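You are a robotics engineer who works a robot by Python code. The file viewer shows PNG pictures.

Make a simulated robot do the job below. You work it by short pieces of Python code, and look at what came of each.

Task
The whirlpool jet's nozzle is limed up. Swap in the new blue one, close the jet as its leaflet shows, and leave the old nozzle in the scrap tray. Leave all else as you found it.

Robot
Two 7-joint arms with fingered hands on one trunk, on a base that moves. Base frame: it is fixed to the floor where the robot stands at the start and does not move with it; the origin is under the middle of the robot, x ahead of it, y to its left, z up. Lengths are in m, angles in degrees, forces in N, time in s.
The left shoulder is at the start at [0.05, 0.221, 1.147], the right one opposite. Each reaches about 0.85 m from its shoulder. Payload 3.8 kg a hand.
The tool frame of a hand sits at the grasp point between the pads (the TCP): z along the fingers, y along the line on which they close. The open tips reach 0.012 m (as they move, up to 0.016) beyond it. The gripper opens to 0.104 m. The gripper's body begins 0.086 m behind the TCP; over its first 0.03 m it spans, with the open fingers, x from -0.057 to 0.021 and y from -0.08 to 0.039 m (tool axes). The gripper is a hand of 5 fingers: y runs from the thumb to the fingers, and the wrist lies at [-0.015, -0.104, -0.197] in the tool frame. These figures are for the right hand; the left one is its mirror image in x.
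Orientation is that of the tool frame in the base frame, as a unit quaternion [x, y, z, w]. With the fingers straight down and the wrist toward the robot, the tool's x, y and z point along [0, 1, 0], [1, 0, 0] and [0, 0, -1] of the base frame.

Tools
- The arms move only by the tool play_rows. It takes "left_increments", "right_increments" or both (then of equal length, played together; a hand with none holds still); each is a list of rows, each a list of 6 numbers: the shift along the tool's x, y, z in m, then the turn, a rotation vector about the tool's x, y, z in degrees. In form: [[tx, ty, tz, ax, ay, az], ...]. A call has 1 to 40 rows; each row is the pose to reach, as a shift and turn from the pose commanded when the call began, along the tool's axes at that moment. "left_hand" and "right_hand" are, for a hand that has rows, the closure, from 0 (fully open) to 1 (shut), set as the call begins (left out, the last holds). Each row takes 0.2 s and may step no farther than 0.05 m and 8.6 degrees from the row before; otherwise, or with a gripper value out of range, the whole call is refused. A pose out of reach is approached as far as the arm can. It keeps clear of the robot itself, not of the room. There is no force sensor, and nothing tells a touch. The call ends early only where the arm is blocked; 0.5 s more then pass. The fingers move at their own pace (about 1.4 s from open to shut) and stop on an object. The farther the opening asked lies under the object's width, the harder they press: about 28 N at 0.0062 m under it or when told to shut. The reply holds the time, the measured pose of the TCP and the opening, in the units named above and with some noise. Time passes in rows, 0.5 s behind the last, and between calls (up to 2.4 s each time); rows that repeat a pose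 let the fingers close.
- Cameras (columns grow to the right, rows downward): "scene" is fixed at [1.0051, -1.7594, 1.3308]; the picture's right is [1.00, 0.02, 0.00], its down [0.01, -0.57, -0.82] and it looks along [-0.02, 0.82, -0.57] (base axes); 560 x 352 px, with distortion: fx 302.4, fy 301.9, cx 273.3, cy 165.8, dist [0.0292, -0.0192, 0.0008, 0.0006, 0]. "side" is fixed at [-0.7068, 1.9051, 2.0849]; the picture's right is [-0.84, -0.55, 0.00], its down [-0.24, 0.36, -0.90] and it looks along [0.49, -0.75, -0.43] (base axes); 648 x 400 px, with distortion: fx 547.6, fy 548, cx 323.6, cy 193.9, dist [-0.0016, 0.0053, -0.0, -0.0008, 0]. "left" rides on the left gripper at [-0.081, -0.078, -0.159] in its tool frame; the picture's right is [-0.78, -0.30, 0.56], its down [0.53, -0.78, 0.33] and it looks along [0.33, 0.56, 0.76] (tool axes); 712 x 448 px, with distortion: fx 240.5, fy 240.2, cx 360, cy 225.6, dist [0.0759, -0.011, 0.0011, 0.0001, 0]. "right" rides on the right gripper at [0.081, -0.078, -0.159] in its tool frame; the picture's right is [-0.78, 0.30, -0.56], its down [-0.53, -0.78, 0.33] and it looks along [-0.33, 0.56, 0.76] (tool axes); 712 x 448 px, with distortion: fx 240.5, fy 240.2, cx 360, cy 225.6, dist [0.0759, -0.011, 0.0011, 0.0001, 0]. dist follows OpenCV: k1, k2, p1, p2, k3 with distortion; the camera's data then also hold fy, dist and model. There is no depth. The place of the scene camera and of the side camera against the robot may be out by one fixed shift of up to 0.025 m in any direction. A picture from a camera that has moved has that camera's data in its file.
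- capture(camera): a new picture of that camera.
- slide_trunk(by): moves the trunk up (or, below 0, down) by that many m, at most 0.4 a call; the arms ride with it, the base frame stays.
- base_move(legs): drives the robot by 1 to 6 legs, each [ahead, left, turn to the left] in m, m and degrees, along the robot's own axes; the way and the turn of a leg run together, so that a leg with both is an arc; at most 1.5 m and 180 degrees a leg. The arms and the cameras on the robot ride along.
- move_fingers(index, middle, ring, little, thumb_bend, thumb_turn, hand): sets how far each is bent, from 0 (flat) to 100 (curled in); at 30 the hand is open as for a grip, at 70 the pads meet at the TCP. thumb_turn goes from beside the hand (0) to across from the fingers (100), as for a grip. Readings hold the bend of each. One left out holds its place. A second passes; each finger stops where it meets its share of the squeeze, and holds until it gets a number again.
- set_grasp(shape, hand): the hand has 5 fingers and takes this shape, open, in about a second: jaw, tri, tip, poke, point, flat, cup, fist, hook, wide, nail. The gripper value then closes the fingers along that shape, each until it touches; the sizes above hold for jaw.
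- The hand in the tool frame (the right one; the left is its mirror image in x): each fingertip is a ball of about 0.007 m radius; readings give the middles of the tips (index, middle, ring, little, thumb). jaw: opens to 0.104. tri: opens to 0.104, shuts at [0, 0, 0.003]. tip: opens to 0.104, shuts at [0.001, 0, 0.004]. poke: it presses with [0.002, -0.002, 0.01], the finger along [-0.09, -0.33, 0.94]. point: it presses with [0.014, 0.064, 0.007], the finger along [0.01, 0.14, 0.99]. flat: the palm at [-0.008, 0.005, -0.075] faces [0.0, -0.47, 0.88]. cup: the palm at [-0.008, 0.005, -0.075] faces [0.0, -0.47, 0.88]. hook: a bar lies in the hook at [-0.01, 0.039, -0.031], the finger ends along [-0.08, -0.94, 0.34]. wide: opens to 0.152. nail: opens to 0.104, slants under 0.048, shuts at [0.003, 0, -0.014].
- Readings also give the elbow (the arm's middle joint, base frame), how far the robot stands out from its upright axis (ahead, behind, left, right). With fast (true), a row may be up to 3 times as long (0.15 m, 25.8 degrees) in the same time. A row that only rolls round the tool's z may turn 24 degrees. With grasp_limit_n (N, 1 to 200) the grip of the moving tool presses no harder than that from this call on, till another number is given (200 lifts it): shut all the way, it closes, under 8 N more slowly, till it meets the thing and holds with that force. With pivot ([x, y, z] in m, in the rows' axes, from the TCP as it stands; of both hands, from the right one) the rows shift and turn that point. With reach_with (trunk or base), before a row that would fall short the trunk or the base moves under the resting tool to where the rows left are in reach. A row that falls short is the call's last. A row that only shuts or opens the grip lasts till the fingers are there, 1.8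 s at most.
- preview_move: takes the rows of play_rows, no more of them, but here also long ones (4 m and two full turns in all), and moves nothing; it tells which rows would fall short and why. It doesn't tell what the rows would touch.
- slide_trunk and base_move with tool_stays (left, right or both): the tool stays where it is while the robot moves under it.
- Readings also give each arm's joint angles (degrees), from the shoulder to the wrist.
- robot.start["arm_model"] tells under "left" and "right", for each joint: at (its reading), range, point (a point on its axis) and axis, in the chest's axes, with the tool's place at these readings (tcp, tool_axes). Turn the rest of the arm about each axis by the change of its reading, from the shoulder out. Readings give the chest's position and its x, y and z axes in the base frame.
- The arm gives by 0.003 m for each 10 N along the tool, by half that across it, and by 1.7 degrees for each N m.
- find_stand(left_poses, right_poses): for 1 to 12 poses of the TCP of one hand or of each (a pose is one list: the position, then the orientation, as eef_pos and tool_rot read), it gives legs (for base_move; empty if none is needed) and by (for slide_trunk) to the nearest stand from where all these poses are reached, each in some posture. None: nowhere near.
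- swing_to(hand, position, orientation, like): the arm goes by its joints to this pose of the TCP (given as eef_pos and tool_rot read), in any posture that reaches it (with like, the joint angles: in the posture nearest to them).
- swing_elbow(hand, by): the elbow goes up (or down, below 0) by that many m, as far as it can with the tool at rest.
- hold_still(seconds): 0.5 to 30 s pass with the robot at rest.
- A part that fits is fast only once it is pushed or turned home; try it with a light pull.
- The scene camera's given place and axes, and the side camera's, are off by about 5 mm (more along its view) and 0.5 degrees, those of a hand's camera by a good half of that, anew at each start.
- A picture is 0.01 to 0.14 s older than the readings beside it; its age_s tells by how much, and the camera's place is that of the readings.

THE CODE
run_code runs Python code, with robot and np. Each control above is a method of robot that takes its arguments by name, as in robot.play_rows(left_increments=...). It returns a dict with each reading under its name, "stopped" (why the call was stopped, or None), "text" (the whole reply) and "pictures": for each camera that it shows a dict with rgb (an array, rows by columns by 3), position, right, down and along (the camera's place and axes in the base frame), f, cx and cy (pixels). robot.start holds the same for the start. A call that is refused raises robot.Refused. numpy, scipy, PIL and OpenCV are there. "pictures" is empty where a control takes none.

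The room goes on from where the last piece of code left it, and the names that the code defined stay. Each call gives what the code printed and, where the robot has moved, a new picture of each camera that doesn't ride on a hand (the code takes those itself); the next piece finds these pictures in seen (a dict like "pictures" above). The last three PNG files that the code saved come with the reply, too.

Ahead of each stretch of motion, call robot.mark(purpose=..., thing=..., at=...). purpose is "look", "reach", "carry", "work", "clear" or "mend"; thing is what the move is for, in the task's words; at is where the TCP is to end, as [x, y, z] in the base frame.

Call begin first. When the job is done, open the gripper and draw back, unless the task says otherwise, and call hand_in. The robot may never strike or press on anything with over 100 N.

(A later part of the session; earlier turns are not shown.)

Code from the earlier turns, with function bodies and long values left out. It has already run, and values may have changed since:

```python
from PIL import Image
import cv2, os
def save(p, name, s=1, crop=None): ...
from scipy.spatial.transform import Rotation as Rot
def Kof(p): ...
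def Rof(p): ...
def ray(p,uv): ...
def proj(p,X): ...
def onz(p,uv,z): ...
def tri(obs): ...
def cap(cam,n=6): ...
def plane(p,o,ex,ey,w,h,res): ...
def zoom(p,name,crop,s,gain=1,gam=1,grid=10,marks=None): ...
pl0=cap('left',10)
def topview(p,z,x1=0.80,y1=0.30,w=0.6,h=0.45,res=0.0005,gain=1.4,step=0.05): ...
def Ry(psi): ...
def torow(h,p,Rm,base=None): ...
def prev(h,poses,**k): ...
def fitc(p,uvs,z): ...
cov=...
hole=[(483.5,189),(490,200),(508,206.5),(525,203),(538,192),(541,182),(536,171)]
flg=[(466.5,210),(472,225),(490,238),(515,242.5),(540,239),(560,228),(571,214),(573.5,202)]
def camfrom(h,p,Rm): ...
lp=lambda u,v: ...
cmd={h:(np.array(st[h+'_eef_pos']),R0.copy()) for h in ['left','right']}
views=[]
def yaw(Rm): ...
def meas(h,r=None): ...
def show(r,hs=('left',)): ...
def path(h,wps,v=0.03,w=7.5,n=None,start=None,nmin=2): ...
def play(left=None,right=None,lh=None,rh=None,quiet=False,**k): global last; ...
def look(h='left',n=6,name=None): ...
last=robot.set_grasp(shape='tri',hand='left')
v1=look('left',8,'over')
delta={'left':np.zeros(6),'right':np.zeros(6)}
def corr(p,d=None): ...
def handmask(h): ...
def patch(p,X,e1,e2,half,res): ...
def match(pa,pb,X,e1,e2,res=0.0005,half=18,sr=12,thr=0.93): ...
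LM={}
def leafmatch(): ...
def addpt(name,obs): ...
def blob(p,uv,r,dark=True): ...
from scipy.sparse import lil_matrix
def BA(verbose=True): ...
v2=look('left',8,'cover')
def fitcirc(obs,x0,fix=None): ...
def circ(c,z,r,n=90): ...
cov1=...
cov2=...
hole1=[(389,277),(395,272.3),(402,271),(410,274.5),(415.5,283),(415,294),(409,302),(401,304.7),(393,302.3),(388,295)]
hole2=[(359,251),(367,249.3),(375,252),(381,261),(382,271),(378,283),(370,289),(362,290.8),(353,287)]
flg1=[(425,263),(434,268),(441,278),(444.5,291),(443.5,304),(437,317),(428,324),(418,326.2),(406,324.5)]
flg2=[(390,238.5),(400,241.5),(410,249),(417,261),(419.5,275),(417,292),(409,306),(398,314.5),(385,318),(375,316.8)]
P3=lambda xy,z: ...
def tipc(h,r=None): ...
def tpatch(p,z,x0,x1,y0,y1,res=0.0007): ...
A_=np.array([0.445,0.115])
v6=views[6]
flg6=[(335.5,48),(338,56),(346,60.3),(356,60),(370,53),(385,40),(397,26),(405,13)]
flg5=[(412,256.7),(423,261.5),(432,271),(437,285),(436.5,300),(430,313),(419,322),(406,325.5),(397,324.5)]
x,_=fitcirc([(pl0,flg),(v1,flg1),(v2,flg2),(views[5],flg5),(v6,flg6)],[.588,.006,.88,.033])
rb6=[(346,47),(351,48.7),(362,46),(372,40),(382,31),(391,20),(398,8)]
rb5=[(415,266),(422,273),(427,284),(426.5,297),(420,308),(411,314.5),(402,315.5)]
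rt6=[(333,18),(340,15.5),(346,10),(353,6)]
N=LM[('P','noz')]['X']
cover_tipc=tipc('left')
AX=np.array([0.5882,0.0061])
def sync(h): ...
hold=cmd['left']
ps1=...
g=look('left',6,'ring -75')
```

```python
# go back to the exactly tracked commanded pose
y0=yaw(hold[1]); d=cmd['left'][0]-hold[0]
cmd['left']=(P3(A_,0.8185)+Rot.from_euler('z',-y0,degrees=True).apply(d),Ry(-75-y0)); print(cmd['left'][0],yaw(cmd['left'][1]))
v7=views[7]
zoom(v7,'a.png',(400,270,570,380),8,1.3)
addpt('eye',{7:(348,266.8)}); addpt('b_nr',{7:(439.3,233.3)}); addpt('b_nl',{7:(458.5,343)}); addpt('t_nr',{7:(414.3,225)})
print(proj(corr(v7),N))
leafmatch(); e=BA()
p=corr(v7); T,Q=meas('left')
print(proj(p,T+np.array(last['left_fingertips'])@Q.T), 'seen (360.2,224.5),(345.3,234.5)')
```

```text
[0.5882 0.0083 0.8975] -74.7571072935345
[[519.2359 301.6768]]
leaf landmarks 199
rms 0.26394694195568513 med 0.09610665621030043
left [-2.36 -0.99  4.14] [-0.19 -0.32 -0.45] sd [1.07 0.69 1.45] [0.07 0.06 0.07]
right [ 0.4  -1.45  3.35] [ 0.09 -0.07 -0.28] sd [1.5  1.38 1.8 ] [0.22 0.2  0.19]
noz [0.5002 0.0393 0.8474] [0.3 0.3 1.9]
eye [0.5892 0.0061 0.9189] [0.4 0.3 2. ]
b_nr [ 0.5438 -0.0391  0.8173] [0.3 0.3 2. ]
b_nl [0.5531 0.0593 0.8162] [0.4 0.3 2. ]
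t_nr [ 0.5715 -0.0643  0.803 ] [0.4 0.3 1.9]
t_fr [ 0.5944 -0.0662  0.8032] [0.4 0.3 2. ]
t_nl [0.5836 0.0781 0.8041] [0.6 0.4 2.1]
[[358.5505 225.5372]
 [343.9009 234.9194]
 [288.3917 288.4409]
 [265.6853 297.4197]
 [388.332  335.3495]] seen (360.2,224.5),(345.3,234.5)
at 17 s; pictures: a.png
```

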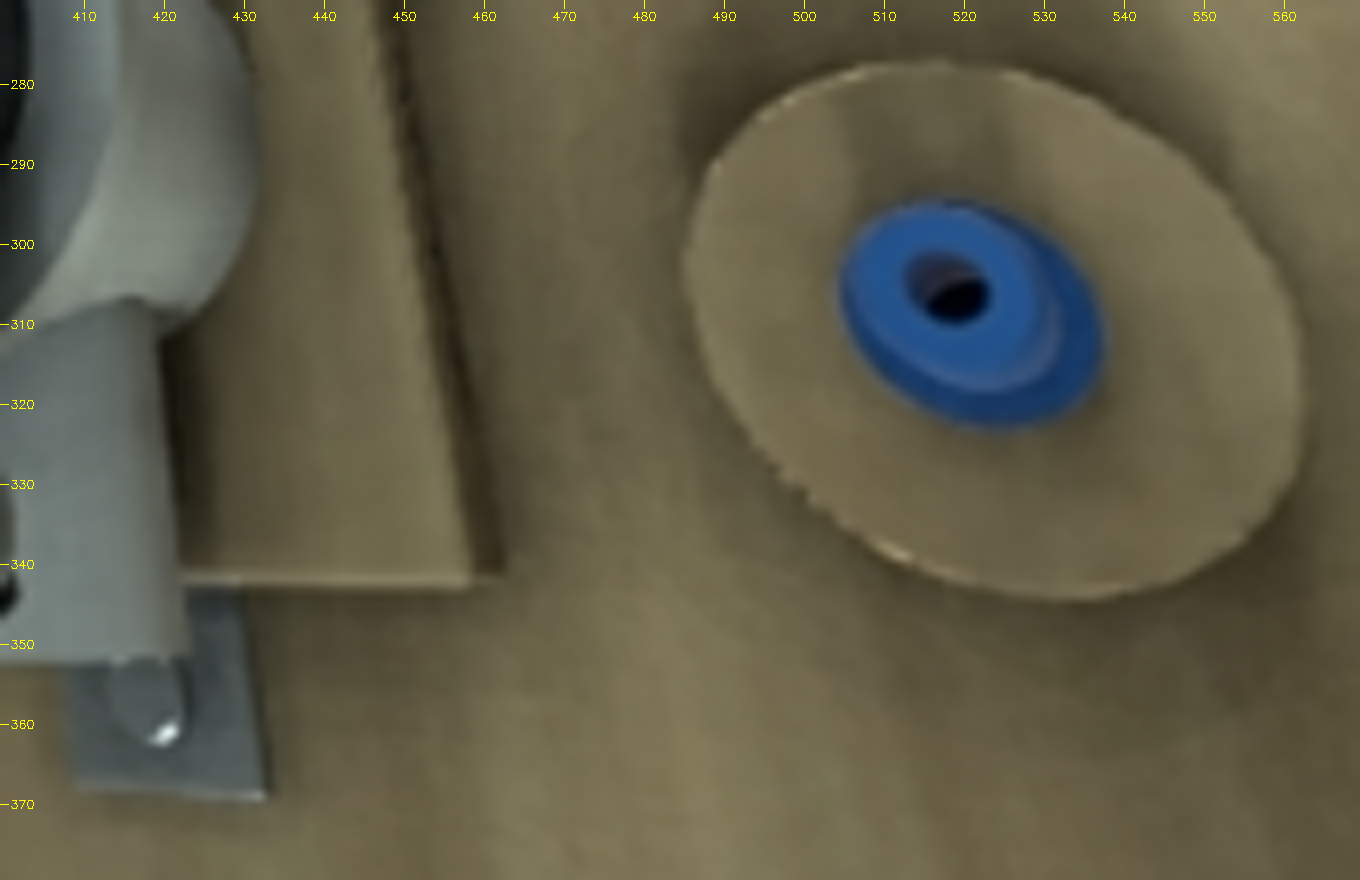

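```python
addpt('noz',{7:(517.8,305.5)}); addpt('t_nl',{7:(432.8,369.3)})
TIP=[(3,(-0.0076,0.0484,0.0044),(358.7,220.8)),(3,(0.0084,0.0494,0.0043),(343.5,231)),(7,(-0.0078,0.045,0.0045),(360.2,224.5)),(7,(0.0092,0.0459,0.0046),(345.3,234.5))]
from scipy.optimize._numdiff import approx_derivative,group_columns
def BA(verbose=True,sp=0.0002,sr=0.0007):
    keys=list(LM); nv=len(views)
    O={i:[(n,LM[k]['obs'][i],0.3 if k[0]=='L' else 0.4) for n,k in enumerate(keys) if i in LM[k]['obs']] for i in range(nv)}
    O={i:(np.array([o[0] for o in v]),np.array([o[1] for o in v]),np.array([o[2] for o in v])) for i,v in O.items() if v}
    def res(x):
        d={'left':x[:6],'right':x[6:12]}; e=x[12:12+6*nv].reshape(nv,6); X=x[12+6*nv:].reshape(-1,3); r=[]
        for i,(idx,uv,sg) in O.items():
            r.append(((proj(corr(views[i],d[views[i]['hand']]+e[i]),X[idx])-uv)/sg[:,None]).ravel())
        r.append(x[:12]/np.tile([.003,.003,.004,.006,.006,.006],2))
        r.append((e/np.array([sp]*3+[sr]*3)).ravel())
        for i,t,uv in TIP:
            p=views[i]; r.append((proj(corr(p,d[p['hand']]),p['tcp']+p['Q']@np.array(t))[0]-uv)/0.9)
        return np.concatenate(r)
    x0=np.r_[delta['left'],delta['right'],np.zeros(6*nv),np.array([LM[k]['X'] for k in keys]).ravel()]
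    m=len(res(x0)); S=lil_matrix((m,len(x0)),dtype=int); row=0
    for i,(idx,uv,sg) in O.items():
        for n in idx:
            S[row:row+2,:12]=1; S[row:row+2,12+6*i:18+6*i]=1; S[row:row+2,12+6*nv+3*n:15+6*nv+3*n]=1; row+=2
    for j in range(12+6*nv): S[row+j,j]=1
    S[row+12+6*nv:,:12]=1
    S=S.tocsr(); grp=group_columns(S); x=x0.copy()
    for it in range(10):
        r=res(x); w=np.ones(m); w[:row]=1/np.sqrt(1+(r[:row]/1.5)**2)
        Jm=approx_derivative(res,x,method='2-point',abs_step=1e-7,sparsity=(S,grp)); Jm=Jm.multiply(w[:,None]).tocsr()
        H=(Jm.T@Jm).toarray(); x=x-np.linalg.solve(H,Jm.T@(r*w))
    C=np.linalg.inv(H); sd=np.sqrt(np.diag(C)); r=res(x)
    delta['left']=x[:6]; delta['right']=x[6:12]; e=x[12:12+6*nv].reshape(nv,6)
    for n,k in enumerate(keys): LM[k]['X']=x[12+6*nv+3*n:15+6*nv+3*n]; LM[k]['sd']=sd[12+6*nv+3*n:15+6*nv+3*n]
    if verbose:
        print('rms',np.sqrt(np.mean(r[:row]**2)).round(2),'tips',(r[row+12+6*nv:]*0.9).round(1))
        for h,o in (('left',0),('right',6)): print(h,(x[o:o+3]*1000).round(2),np.degrees(x[o+3:o+6]).round(2),'sd',(sd[o:o+3]*1000).round(2),np.degrees(sd[o+3:o+6]).round(2))
        for k in keys:
            if k[0]=='P': print(k[1],LM[k]['X'],(LM[k]['sd']*1000).round(1),{i:(proj(corr(views[i]),LM[k]['X'])[0]-u).round(1).tolist() for i,u in LM[k]['obs'].items()})
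    return e
e=BA(); print(np.c_[e[:,:3]*1000,np.degrees(e[:,3:])].round(2))
```

```text
rms 0.27 tips [-1.4  2.   0.2  0.4 -0.7  1.1 -0.5  0.4]
left [-3.06 -1.18  3.47] [-0.15 -0.29 -0.41] sd [0.4  0.33 0.58] [0.06 0.06 0.07]
right [ 0.79 -2.18  2.79] [ 0.09 -0.04 -0.28] sd [1.78 1.74 1.61] [0.26 0.25 0.22]
noz [0.5004 0.0397 0.8481] [0.3 0.3 0.8] {0: [1.9, 0.3], 2: [-1.0, 0.7], 3: [-0.4, -1.3], 6: [-1.3, 0.4], 7: [1.2, -0.9]}
eye [0.5892 0.0065 0.9199] [0.4 0.3 0.8] {0: [1.7, 0.2], 2: [-1.0, 0.7], 3: [-0.1, 0.1], 7: [0.5, -0.8]}
b_nr [ 0.5439 -0.0388  0.8183] [0.3 0.3 0.8] {0: [2.0, 0.9], 2: [-1.3, 0.2], 3: [-1.0, -0.3], 5: [1.3, -0.5], 6: [-0.6, 0.1], 7: [0.4, -0.2]}
b_nl [0.5531 0.0596 0.8172] [0.4 0.3 0.9] {0: [-0.5, -0.3], 2: [-0.4, 1.0], 5: [0.2, -0.4], 6: [-0.4, 0.2], 7: [0.4, -0.8]}
t_nr [ 0.5716 -0.064   0.8039] [0.4 0.3 0.8] {0: [2.0, 0.4], 2: [-0.9, 0.2], 1: [0.1, -0.5], 3: [-0.9, -0.3], 5: [0.7, -0.5], 6: [-0.3, 0.4], 7: [0.5, -0.4]}
t_fr [ 0.5945 -0.0658  0.8042] [0.4 0.3 0.8] {2: [-0.6, 0.7], 1: [0.0, 0.2], 3: [-1.1, 0.2], 5: [0.6, -0.8], 6: [-0.7, -0.0]}
t_nl [0.5839 0.0786 0.8049] [0.5 0.3 1.1] {0: [0.8, -0.1], 2: [-0.7, 0.4], 6: [-0.7, 0.2], 7: [0.8, -0.6]}
[[ 0.62  0.03 -0.22 -0.03 -0.08 -0.09]
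 [ 0.   -0.01  0.01  0.   -0.   -0.  ]
 [-0.42  0.29 -0.16  0.05  0.1   0.04]
 [-0.34  0.07  1.2   0.06 -0.04  0.04]
 [ 0.    0.    0.    0.    0.    0.  ]
 [ 0.23 -0.42 -0.59 -0.09 -0.02  0.01]
 [-0.24  0.15 -0.11  0.    0.07  0.03]
 [ 0.28 -0.34 -0.11 -0.04 -0.05 -0.03]]
at 17 s; pictures: none, as the robot has not moved
```

```python
c=robot.capture(camera='left'); print(c['text'],c['taken'])
p=cap('left',6); print(p['position']-v7['position'],p['age_s'],v7['age_s'])
for (u,v) in [(170,160),(440,170),(520,305),(450,330),(610,50)]:
    a=p['f32'].mean(2)[v-24:v+24,u-24:u+24].astype(np.float64); b=v7['f32'].mean(2)[v-24:v+24,u-24:u+24].astype(np.float64)
    print((u,v),np.round(cv2.phaseCorrelate(b,a,cv2.createHanningWindow((48,48),cv2.CV_64F))[0],2))
for i,q in enumerate(views):
    if q['hand']=='left':
        print(i,q['name'],q['Q'].T@(q['position']-q['tcp']),q['age_s'])
```

```text
taken 
[0. 0. 0.] 0.04 0.04
(170, 160) [-0.04  0.  ]
(440, 170) [-0.14  0.08]
(520, 305) [0.05 0.01]
(450, 330) [-0.01 -0.02]
(610, 50) [-0.06  0.08]
0 start [-0.0823 -0.0763 -0.1596] 0.036
2 over [-0.0829 -0.0772 -0.1592] 0.024
3 cover [-0.0827 -0.0793 -0.1602] 0.025
4 cover grip [-0.0818 -0.0783 -0.1595] 0.031
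5 cover lifted [-0.0803 -0.0797 -0.1593] 0.039
6 cover down [-0.0818 -0.0776 -0.1586] 0.028
7 ring -75 [-0.0816 -0.0778 -0.1584] 0.04
at 17 s; pictures: none, as the robot has not moved
```

```python
for i,q in enumerate(views):
    if q['hand']=='left':
        M=Rof(q)@q['Q']
        if i==0: M0=M
        print(i,np.degrees(Rot.from_matrix(M@M0.T).as_rotvec()).round(2))
MOUNT={}
for h,t in (('left',[-0.081,-0.078,-0.159]),('right',[0.081,-0.078,-0.159])):
    Ms=Rot.from_matrix([Rof(q)@q['Q'] for q in views if q['hand']==h]).mean().as_matrix(); MOUNT[h]=(np.array(t),Ms)
def fixpose(q):
    q.setdefault('given',{k:np.array(q[k]) for k in ['position','right','down','along']})
    t,M=MOUNT[q['hand']]; q['position']=q['tcp']+q['Q']@t; q['right'],q['down'],q['along']=M@q['Q'].T
for q in views: fixpose(q)
def look(h='left',n=6,name=None):
    p=cap(h,n); p['hand']=h; p['tcp'],p['Q']=meas(h); p['name']=name; p['tips']=np.array(last[h+'_fingertips']); fixpose(p); views.append(p); print('view',len(views)-1); return p
e=BA(); print(np.c_[e[:,:3]*1000,np.degrees(e[:,3:])].round(2))
```

```text
0 [0. 0. 0.]
2 [-0.1  -0.1  -0.15]
3 [-0.04  0.02 -0.2 ]
4 [-0.07 -0.08 -0.02]
5 [-0.06 -0.04 -0.09]
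6 [-0.1   0.04 -0.03]
7 [-0.05  0.11 -0.03]
rms 0.26 tips [-0.4  1.3  0.9 -0.5 -0.6  0.4 -0.3 -0.4]
left [-2.03 -1.94  3.54] [ 0.16 -0.05  0.04] sd [0.4  0.32 0.58] [0.06 0.06 0.07]
right [-0.92 -3.28  3.67] [-0.1  -0.1  -0.03] sd [1.79 1.73 1.6 ] [0.26 0.25 0.22]
noz [0.5005 0.04   0.847 ] [0.3 0.3 0.8] {0: [0.7, -1.4], 2: [-0.4, -0.2], 3: [-0.6, -0.2], 6: [0.0, 0.3], 7: [0.5, 0.0]}
eye [0.5897 0.0074 0.9189] [0.4 0.3 0.8] {0: [0.4, -1.2], 2: [-0.3, -0.4], 3: [-0.1, 0.2], 7: [0.6, 0.3]}
b_nr [ 0.545  -0.0383  0.8172] [0.3 0.3 0.8] {0: [0.6, -0.7], 2: [-0.8, -0.5], 3: [-0.7, 0.1], 5: [0.2, 1.0], 6: [0.4, -0.1], 7: [-0.1, 0.7]}
b_nl [0.553  0.0605 0.8162] [0.4 0.3 1. ] {0: [-1.3, -1.3], 2: [0.0, 0.3], 5: [-0.7, 1.1], 6: [0.5, 0.1], 7: [0.1, -0.0]}
t_nr [ 0.573  -0.0632  0.8028] [0.4 0.3 0.8] {0: [0.7, -0.9], 2: [-0.3, -0.4], 1: [0.1, -0.3], 3: [-0.4, 0.0], 5: [-0.3, 0.9], 6: [0.6, 0.2], 7: [0.1, 0.4]}
t_fr [ 0.5961 -0.0649  0.8031] [0.4 0.3 0.8] {2: [-0.1, -0.1], 1: [0.0, 0.2], 3: [-0.7, 0.3], 5: [-0.4, 0.5], 6: [0.1, -0.4]}
t_nl [0.5835 0.0798 0.8042] [0.5 0.3 1. ] {0: [0.1, -0.9], 2: [-0.2, -0.2], 6: [0.0, -0.0], 7: [0.6, 0.1]}
[[ 0.26 -0.45  0.21 -0.06 -0.05  0.01]
 [-0.   -0.01  0.01 -0.   -0.   -0.  ]
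 [-0.07 -0.2  -0.07 -0.03  0.02 -0.04]
 [ 0.01 -0.02  0.43  0.03  0.02 -0.06]
 [ 0.    0.    0.    0.    0.    0.  ]
 [-0.45  0.35 -0.46  0.03  0.02  0.03]
 [ 0.1   0.14 -0.21 -0.01  0.02  0.02]
 [ 0.16  0.12  0.09  0.03 -0.03  0.03]]
at 17 s; pictures: none, as the robot has not moved
```

```python
AX=np.array([0.5898,0.007])
r=play(left=[(P3(AX-[0.0005,0],0.8968),Ry(-75))]*6,lh=1.0)
print(tipc('left'))
g=look('left',4,'ring grip'); g['skip']=True
zoom(g,'b.png',(320,205,470,355),8,1.6,0.7)
```

```text
t 19.0 stopped None chest [0.0106, -0.0003, 1.1523]
left [0.5909 0.0071 0.8952] yaw -74.7 err mm [ 1.6  0.1 -1.6] rot err [0.08 0.24 0.29] open 0.0444 bend [53.0, 54.0, 96.0, 97.0, 52.0, 100.0]
   joints [67.0, 16.2, -46.6, 70.6, 71.5, -77.5, -37.6] elbow [0.3049, 0.2829, 1.0147]
   tips [[-0.0092, 0.0276, 0.0041], [0.009, 0.0286, 0.0041], [0.0248, -0.0072, -0.0556], [0.0361, -0.0084, -0.0631], [0.0001, -0.0313, 0.0032]]
(array([0.5921, 0.0084, 0.8914]), np.float64(0.030436088020435906))
view 8
at 19 s; pictures: scene, side, b.png
```

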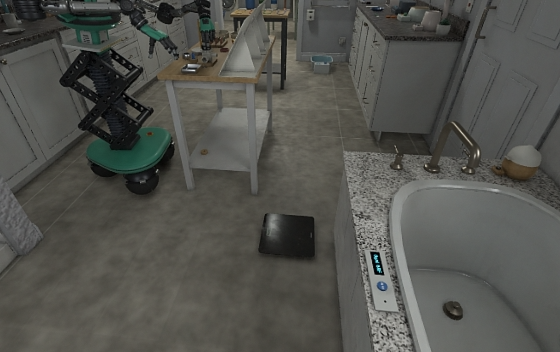

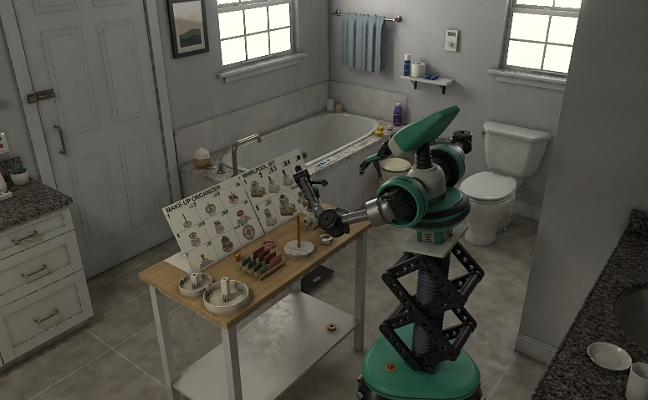

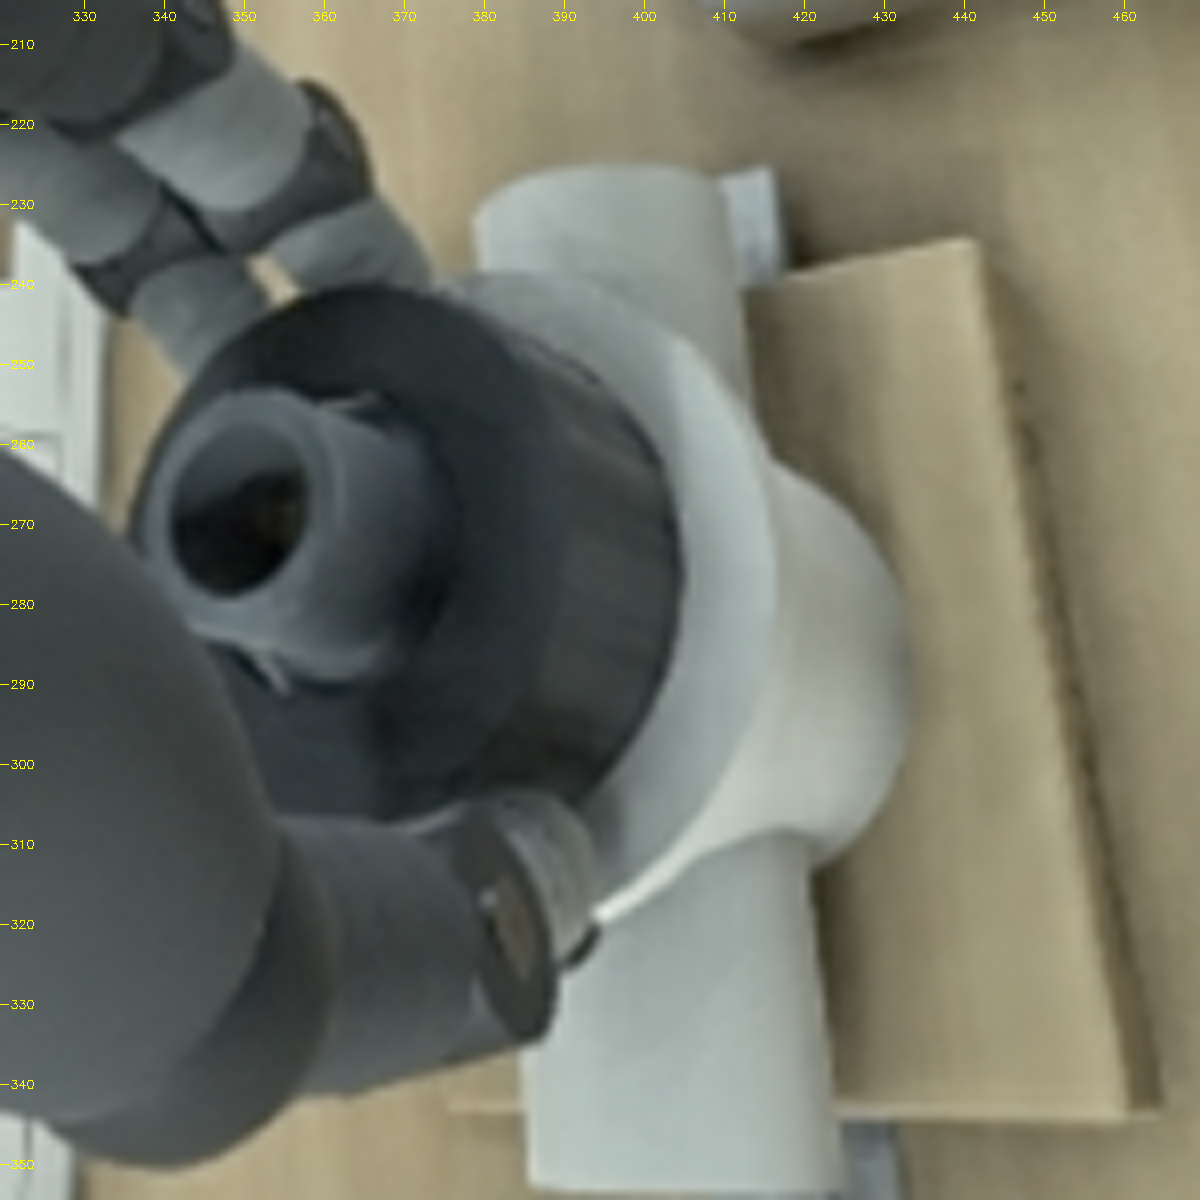

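```python
def turn(h,psi1,dz,step=8.3,xy=None):
    p0,Q0=cmd[h]; psi0=yaw(Q0); D=psi1-psi0; p1=p0+[0,0,dz]
    if xy is not None: p1[:2]=xy
    N=int(np.ceil(abs(D)/step))+2
    w=np.ones(N); w[0]=w[-1]=0.35; w[1]=w[-2]=0.75; s=np.cumsum(w)/w.sum()
    return [(p0+(p1-p0)*a,Ry(psi0+D*a)) for a in s]
ps=turn('left',85,0.0013)
print(len(ps),prev('left',ps))
robot.mark(purpose='work',thing="unscrew the jet's black ring",at=[0.5893,0.007,0.898])
r=play(left=ps)
print(tipc('left'))
g=look('left',6,'ring +85')
zoom(g,'a.png',(0,0,712,448),2,1.4,grid=50)
zoom(g,'b.png',(320,205,470,355),8,1.6,0.7)
```

```text
22 every row is in reach
left fingertips at the last pose, as now bent (base frame): [[0.602, 0.033, 0.894], [0.584, 0.035, 0.894], [0.565, 0.001, 0.954], [0.554, 0.001, 0.961], [0.588, -0.026, 0.895]]
t 23.7 stopped None chest [0.01, 0.0007, 1.155]
left [0.5897 0.01   0.8985] yaw 85.1 err mm [0.4 3.  0.4] rot err [ 0.11 -0.    0.07] open 0.0359 bend [55.0, 54.0, 100.0, 100.0, 55.0, 100.0]
   joints [85.9, -13.3, -73.9, 35.7, 38.3, -114.9, 125.1] elbow [0.3248, 0.1262, 1.098]
   tips [[-0.0088, 0.0267, 0.0035], [0.009, 0.0271, 0.0035], [0.0253, -0.0047, -0.0661], [0.0375, -0.0052, -0.0714], [0.0, -0.0302, 0.0025]]
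(array([0.5889, 0.0091, 0.8953]), np.float64(0.029251784881927496))
view 9
at 24 s; pictures: scene, side, a.png, b.png
```

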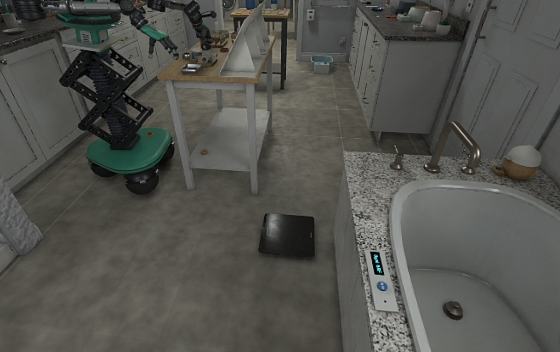

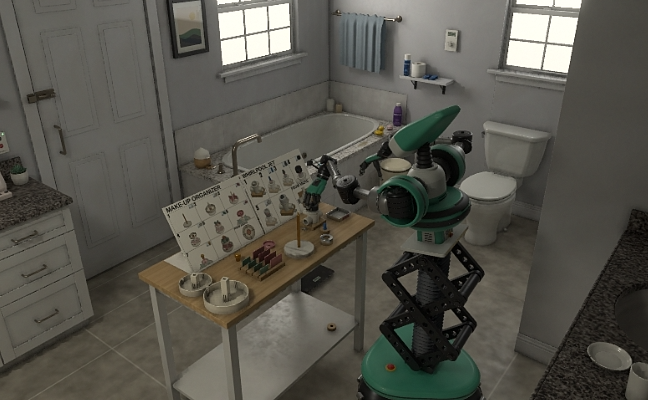

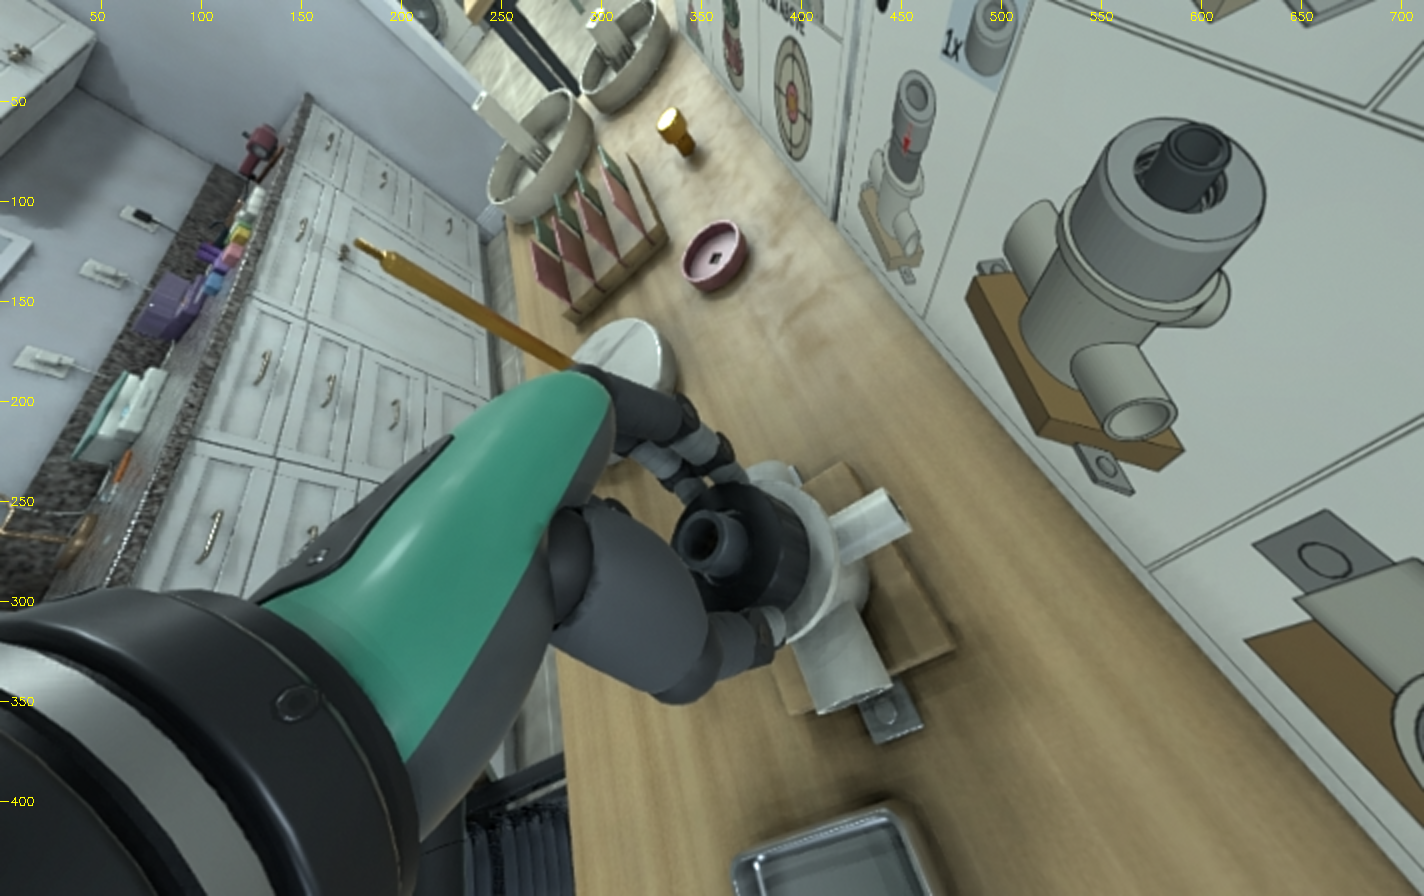

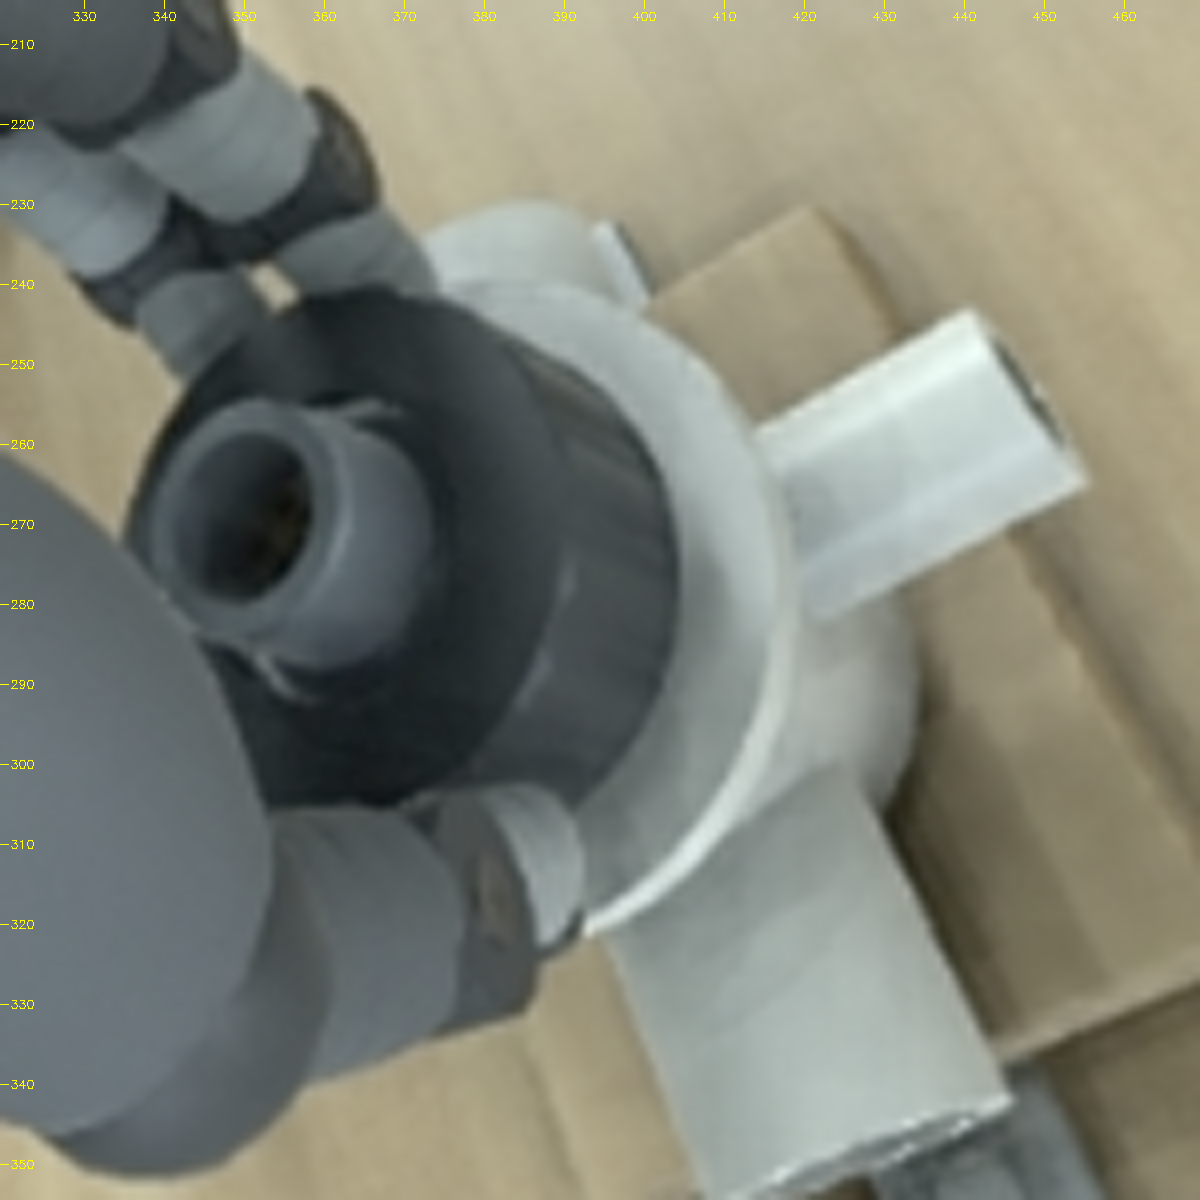

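```python
v9=views[9]
zoom(v9,'a.png',(385,290,490,385),10,1.2)
for k in ('t_nr','t_fr','b_nr'): print(k,proj(corr(v9),LM[('P',k)]['X']))
print('rod tip ray',[onz(corr(v9),(178,121),z) for z in (0.98,0.99,1.0,1.01,1.02)])
from scipy.ndimage import map_coordinates
def edges(p,c,z,r,a0,a1,sign=0,sr=3.0,n=24,chan=None,minmag=1.5):
    """edge points near a projected circle; a0,a1: angles (deg) in the base frame, relative to the direction toward the camera"""
    q=corr(p); g=p['f32'].mean(2) if chan is None else chan(p['f32']); ac=np.arctan2(q['position'][1]-c[1],q['position'][0]-c[0]); out=[]
    for a in ac+np.radians(np.linspace(a0,a1,n)):
        f=lambda aa,rr: proj(q,[c[0]+rr*np.cos(aa),c[1]+rr*np.sin(aa),z])[0]
        u=f(a,r); t=f(a+0.01,r)-u; t/=np.linalg.norm(t); nn=np.array([t[1],-t[0]])
        if nn@(f(a,r+0.001)-u)<0: nn=-nn
        s=np.arange(-sr-1,sr+1.01,0.1); pr=0
        for o in (-0.7,0,0.7):
            pts=u+s[:,None]*nn+o*t; pr=pr+map_coordinates(g,[pts[:,1],pts[:,0]],order=3,prefilter=False,mode='nearest')/3
        d=np.gradient(pr,0.1); d=abs(d) if sign==0 else d*sign; d[:10]=-99; d[-10:]=-99; k=d.argmax()
        if d[k]>minmag and 10<k<len(s)-11: out.append(u+s[k]*nn)
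    return np.array(out)
ims=[]
for i,zb in ((7,0.880),(8,0.880),(9,0.882)):
    p=views[i]; eb=edges(p,AX,zb,0.0245,-45 if i>7 else -60,60,+1); ee=edges(p,AX,0.919,0.0075,-60,60,+1,n=10); ef=edges(p,AX,0.879,0.034,-40,60,0)
    print(i,'ring bottom',fitcirc([(p,eb)],[0,0,.88,.0245],fix=[AX[0],AX[1],None,0.0248]),'eye',fitcirc([(p,ee)],[0,0,.92,.0075],fix=[AX[0],AX[1],None,0.0075]))
    ims.append(zoom(p,None,(330,225,430,330),5,1.6,0.7,marks=[(eb,(255,0,0)),(ee,(0,255,0)),(proj(corr(p),circ(AX,0.879,0.034)),(0,255,255))]))
Image.fromarray(np.concatenate(ims,1)).save('b.png')
```

```text
t_nr [[439.7978 372.9641]]
t_fr [[463.3184 363.8784]]
b_nr [[395.3377 357.8026]]
rod tip ray [array([0.4619, 0.3271, 0.98  ]), array([0.4881, 0.275 , 0.99  ]), array([0.5143, 0.223 , 1.    ]), array([0.5406, 0.1709, 1.01  ]), array([0.5668, 0.1189, 1.02  ])]
7 ring bottom (array([0.5898, 0.007 , 0.8797, 0.0248]), np.float64(0.33)) eye (array([0.5898, 0.007 , 0.9196, 0.0075]), np.float64(0.2))
8 ring bottom (array([0.5898, 0.007 , 0.8788, 0.0248]), np.float64(0.51)) eye (array([0.5898, 0.007 , 0.9179, 0.0075]), np.float64(0.58))
9 ring bottom (array([0.5898, 0.007 , 0.8851, 0.0248]), np.float64(0.52)) eye (array([0.5898, 0.007 , 0.9218, 0.0075]), np.float64(0.47))
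at 24 s; pictures: a.png, b.png
```

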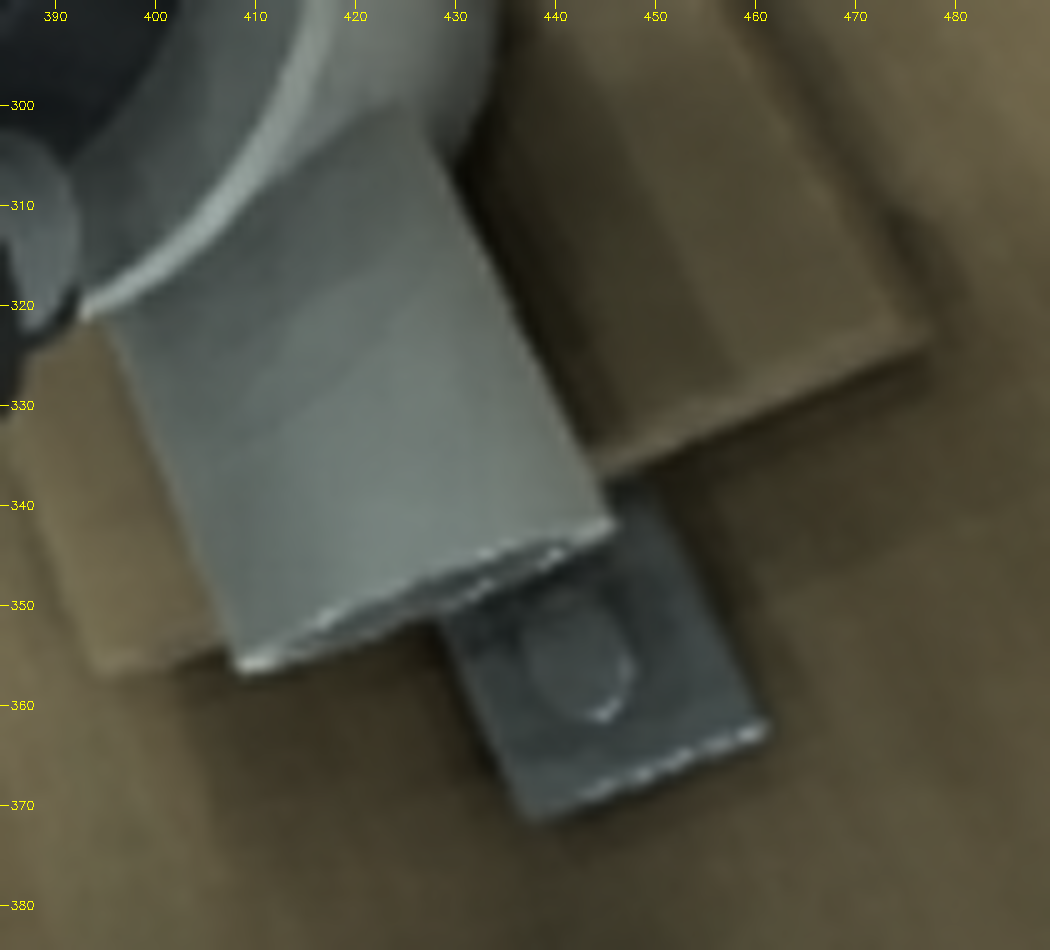

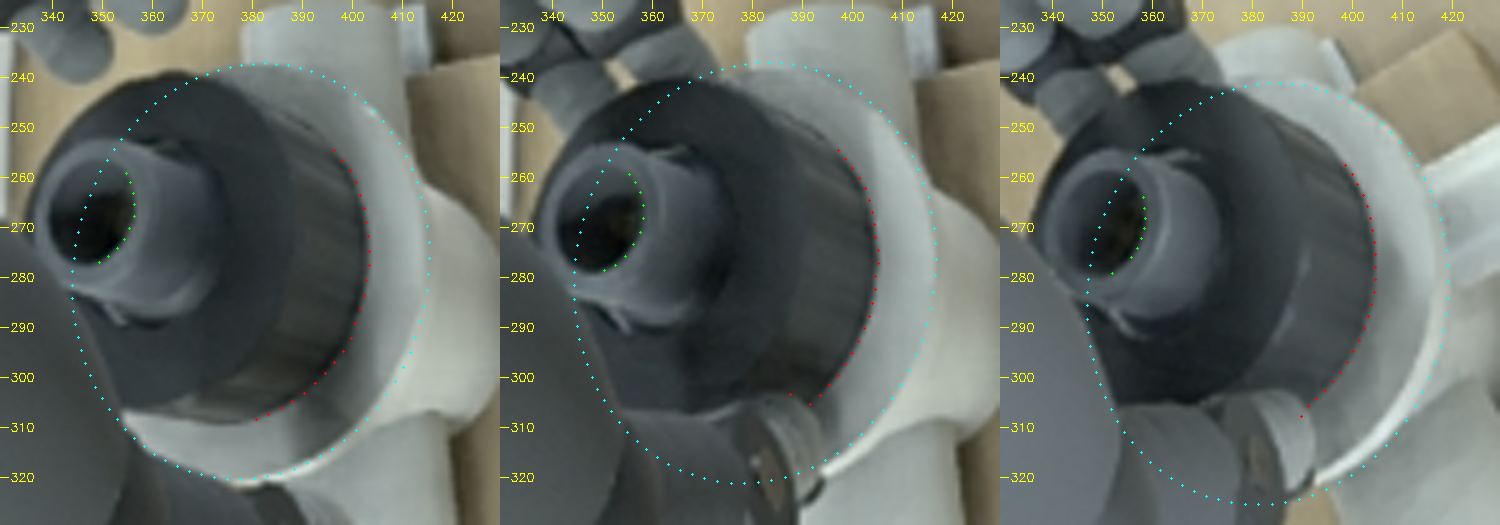

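```python
addpt('t_nr',{9:(437.7,371.7)}); addpt('t_fr',{9:(461.7,362.8)}); addpt('b_nr',{9:(394,357.3)})
def regrip_back(psi,g=0.33):
    return play(left=[cmd['left']]+turn('left',psi,0,step=16),lh=g,quiet=True)
def stroke(psi,dz,step=8.3,wait=2,**k):
    return play(left=[cmd['left']]*wait+turn('left',psi,dz,step=step),lh=1.0,**k)
r=regrip_back(-80); show(r)
g=look('left',6,'ring open after 1'); i_a=len(views)-1
r=stroke(80,0.0025)
print(tipc('left'))
g=look('left',6,'ring after 2'); i_b=len(views)-1
def ringz(i,zb):
    p=views[i]
    ee=edges(p,AX,0.9195,0.0075,-60,60,+1,n=10,sr=4); ze=fitcirc([(p,ee)],[0,0,.92,.0075],fix=[AX[0],AX[1],None,0.0075])[0][2]
    eb=edges(p,AX,zb+ze-0.9195,0.0245,-45,60,+1,sr=4); z=fitcirc([(p,eb)],[0,0,.88,.0245],fix=[AX[0],AX[1],None,0.0248])[0][2]
    print(i,'ring bottom %.4f eye %.4f rise %.4f'%(z,ze,z-ze+0.0395))
    return zoom(p,None,(325,220,435,335),6,1.6,0.7,marks=[(eb,(255,0,0)),(ee,(0,255,0))])
Image.fromarray(np.concatenate([ringz(i_a,0.882),ringz(i_b,0.884)],1)).save('b.png')
```

```text
t 28.0 stopped None chest [0.0099, -0.0002, 1.1535]
left [0.5902 0.0059 0.8968] yaw -79.9 err mm [ 0.9 -1.1 -1.3] rot err [-0.12  0.1   0.1 ] open 0.0688 bend [43.0, 43.0, 95.0, 96.0, 44.0, 99.0]
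   joints [85.4, 23.5, -78.3, 66.8, 101.5, -62.8, -43.6] elbow [0.323, 0.3123, 1.0967]
   tips [[-0.0094, 0.0413, 0.0045], [0.0086, 0.0417, 0.0032], [0.0248, -0.0066, -0.0551], [0.0361, -0.0085, -0.0616], [-0.0001, -0.0426, 0.0033]]
view 10
t 34.1 stopped None chest [0.0101, 0.0003, 1.153]
left [0.5904 0.0084 0.8983] yaw 80.1 err mm [ 1.1  1.4 -2.3] rot err [0.35 0.08 0.13] open 0.0382 bend [54.0, 55.0, 100.0, 100.0, 55.0, 100.0]
   joints [90.6, -9.1, -86.5, 42.8, 52.6, -112.1, 126.7] elbow [0.3322, 0.1433, 1.1135]
   tips [[-0.0078, 0.0271, 0.0041], [0.0092, 0.0262, 0.0037], [0.0246, -0.0051, -0.0667], [0.0363, -0.0061, -0.0706], [-0.0006, -0.031, 0.0033]]
(array([0.5909, 0.0068, 0.8946]), np.float64(0.029472987807944325))
view 11
10 ring bottom 0.8785 eye 0.9171 rise 0.0009
11 ring bottom 0.8809 eye 0.9177 rise 0.0027
at 34 s; pictures: scene, side, b.png
```

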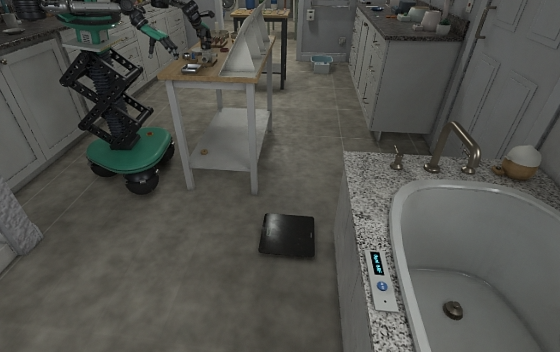

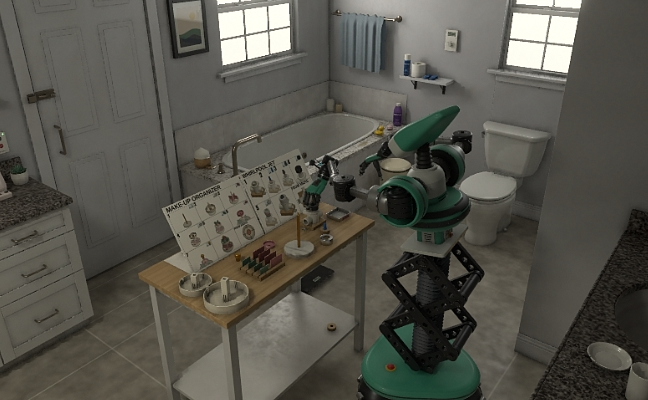

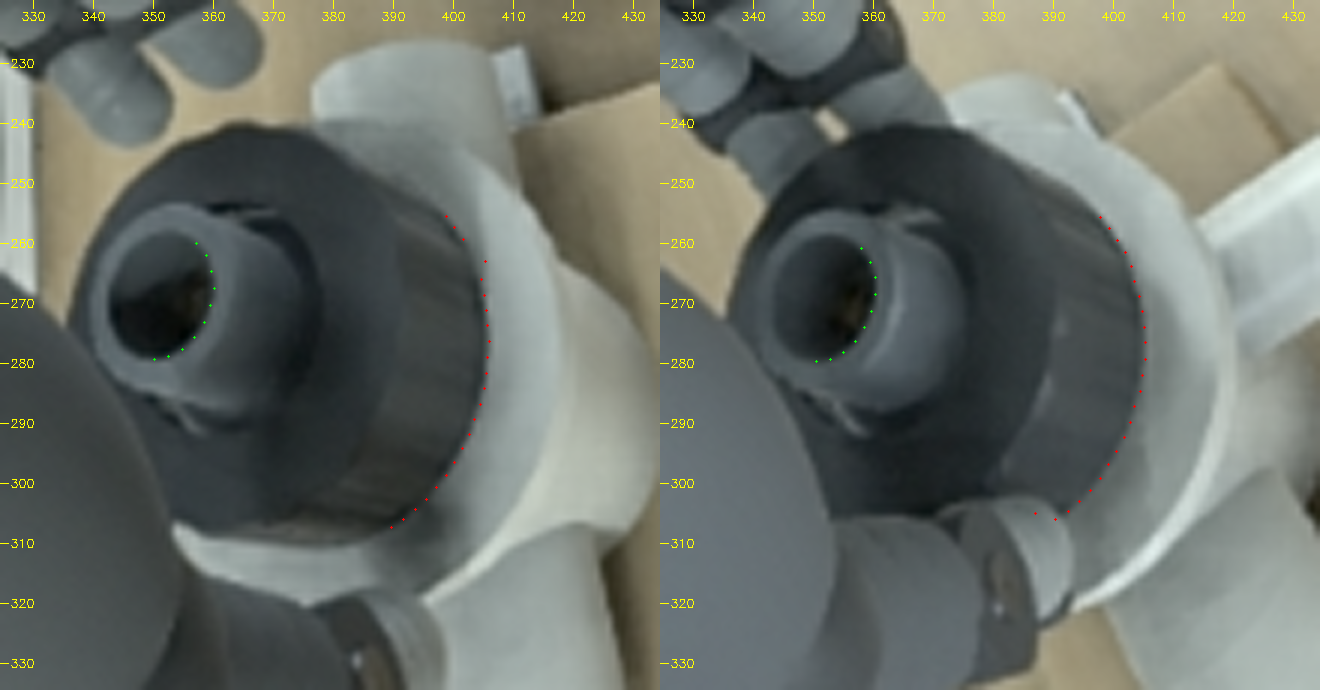

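```python
def stroke(psi,z0,dz,step=8.3,**k):
    p0,Q0=cmd['left']; p=P3(p0[:2],z0); keep=cmd['left']
    cmd['left']=(p,Q0); ps=turn('left',psi,dz,step=step); cmd['left']=keep
    return play(left=[(p,Q0)]*4+ps,lh=1.0,**k)
r=regrip_back(-80)
g=look('left',6,'ring open after 2'); i_a=len(views)-1
r=stroke(80,0.8990,0.0035)
print(tipc('left'))
g=look('left',6,'ring after 3'); i_b=len(views)-1
Image.fromarray(np.concatenate([ringz(i_a,0.8825),ringz(i_b,0.884)],1)).save('b.png')
```

```text
view 12
t 43.6 stopped None chest [0.0113, 0.0017, 1.1538]
left [0.591  0.01   0.9005] yaw 80.2 err mm [ 1.7  3.  -2. ] rot err [ 0.1  -0.12  0.24] open 0.0369 bend [55.0, 55.0, 100.0, 100.0, 55.0, 100.0]
   joints [92.4, -8.6, -90.0, 43.5, 57.0, -110.9, 127.9] elbow [0.3316, 0.1496, 1.1196]
   tips [[-0.0078, 0.0274, 0.0036], [0.0098, 0.0268, 0.004], [0.0245, -0.0049, -0.0646], [0.0373, -0.0049, -0.0713], [0.0002, -0.0326, 0.0025]]
(array([0.5906, 0.0079, 0.8971]), np.float64(0.0305079304551516))
view 13
12 ring bottom 0.8817 eye 0.9188 rise 0.0024
13 ring bottom 0.8848 eye 0.9199 rise 0.0043
at 44 s; pictures: scene, side, b.png
```

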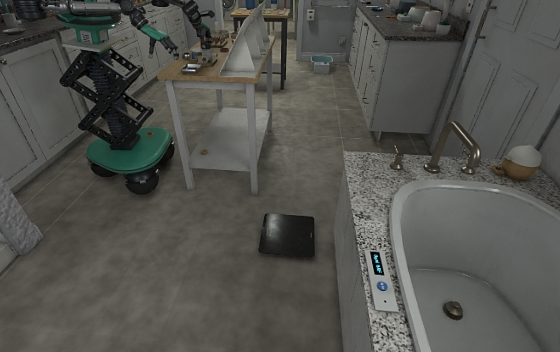

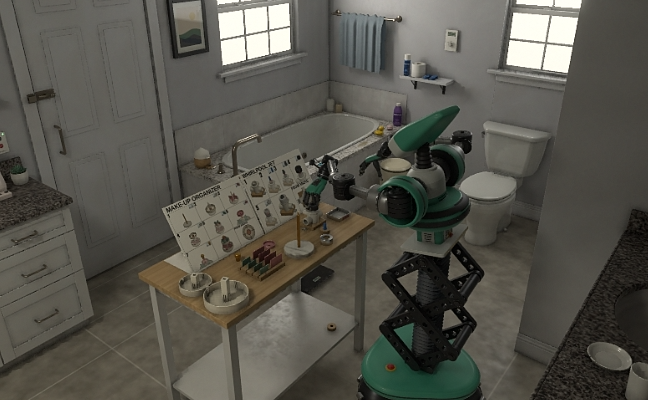

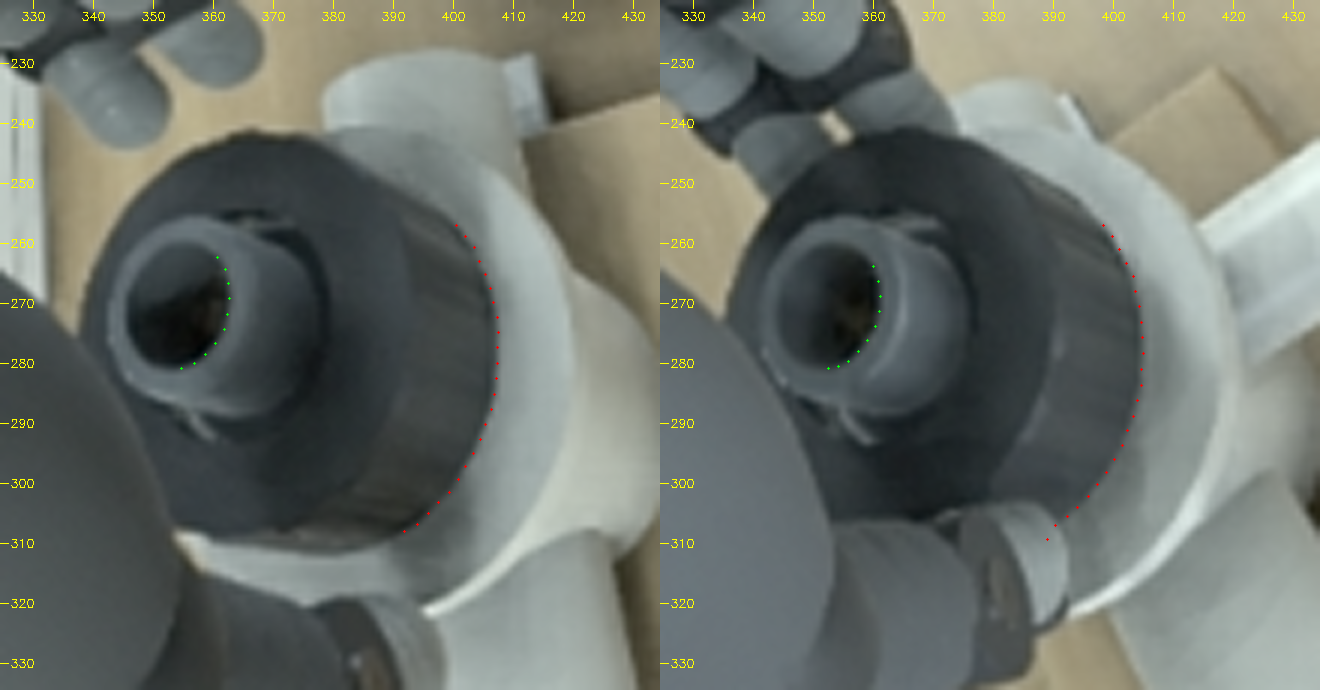

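```python
r=regrip_back(-80)
g=look('left',6,'ring open after 3'); i_a=len(views)-1
r=stroke(80,0.9003,0.0038)
print(tipc('left'))
g=look('left',6,'ring after 4'); i_b=len(views)-1
Image.fromarray(np.concatenate([ringz(i_a,0.884),ringz(i_b,0.886)],1)).save('b.png')
```

```text
view 14
t 53.2 stopped None chest [0.0108, 0.0009, 1.153]
left [0.5893 0.0083 0.9025] yaw 80.1 err mm [ 0.   1.3 -1.6] rot err [0.35 0.08 0.13] open 0.0371 bend [54.0, 55.0, 100.0, 100.0, 55.0, 100.0]
   joints [93.0, -8.9, -91.0, 43.1, 58.1, -110.8, 127.7] elbow [0.3331, 0.1467, 1.1218]
   tips [[-0.0086, 0.027, 0.0039], [0.0083, 0.0276, 0.0035], [0.025, -0.0047, -0.065], [0.037, -0.0048, -0.0712], [0.0003, -0.0314, 0.0031]]
(array([0.5882, 0.0071, 0.899 ]), np.float64(0.029970485128434594))
view 15
14 ring bottom 0.8826 eye 0.9182 rise 0.0038
15 ring bottom 0.8859 eye 0.9198 rise 0.0056
at 53 s; pictures: scene, side, b.png
```

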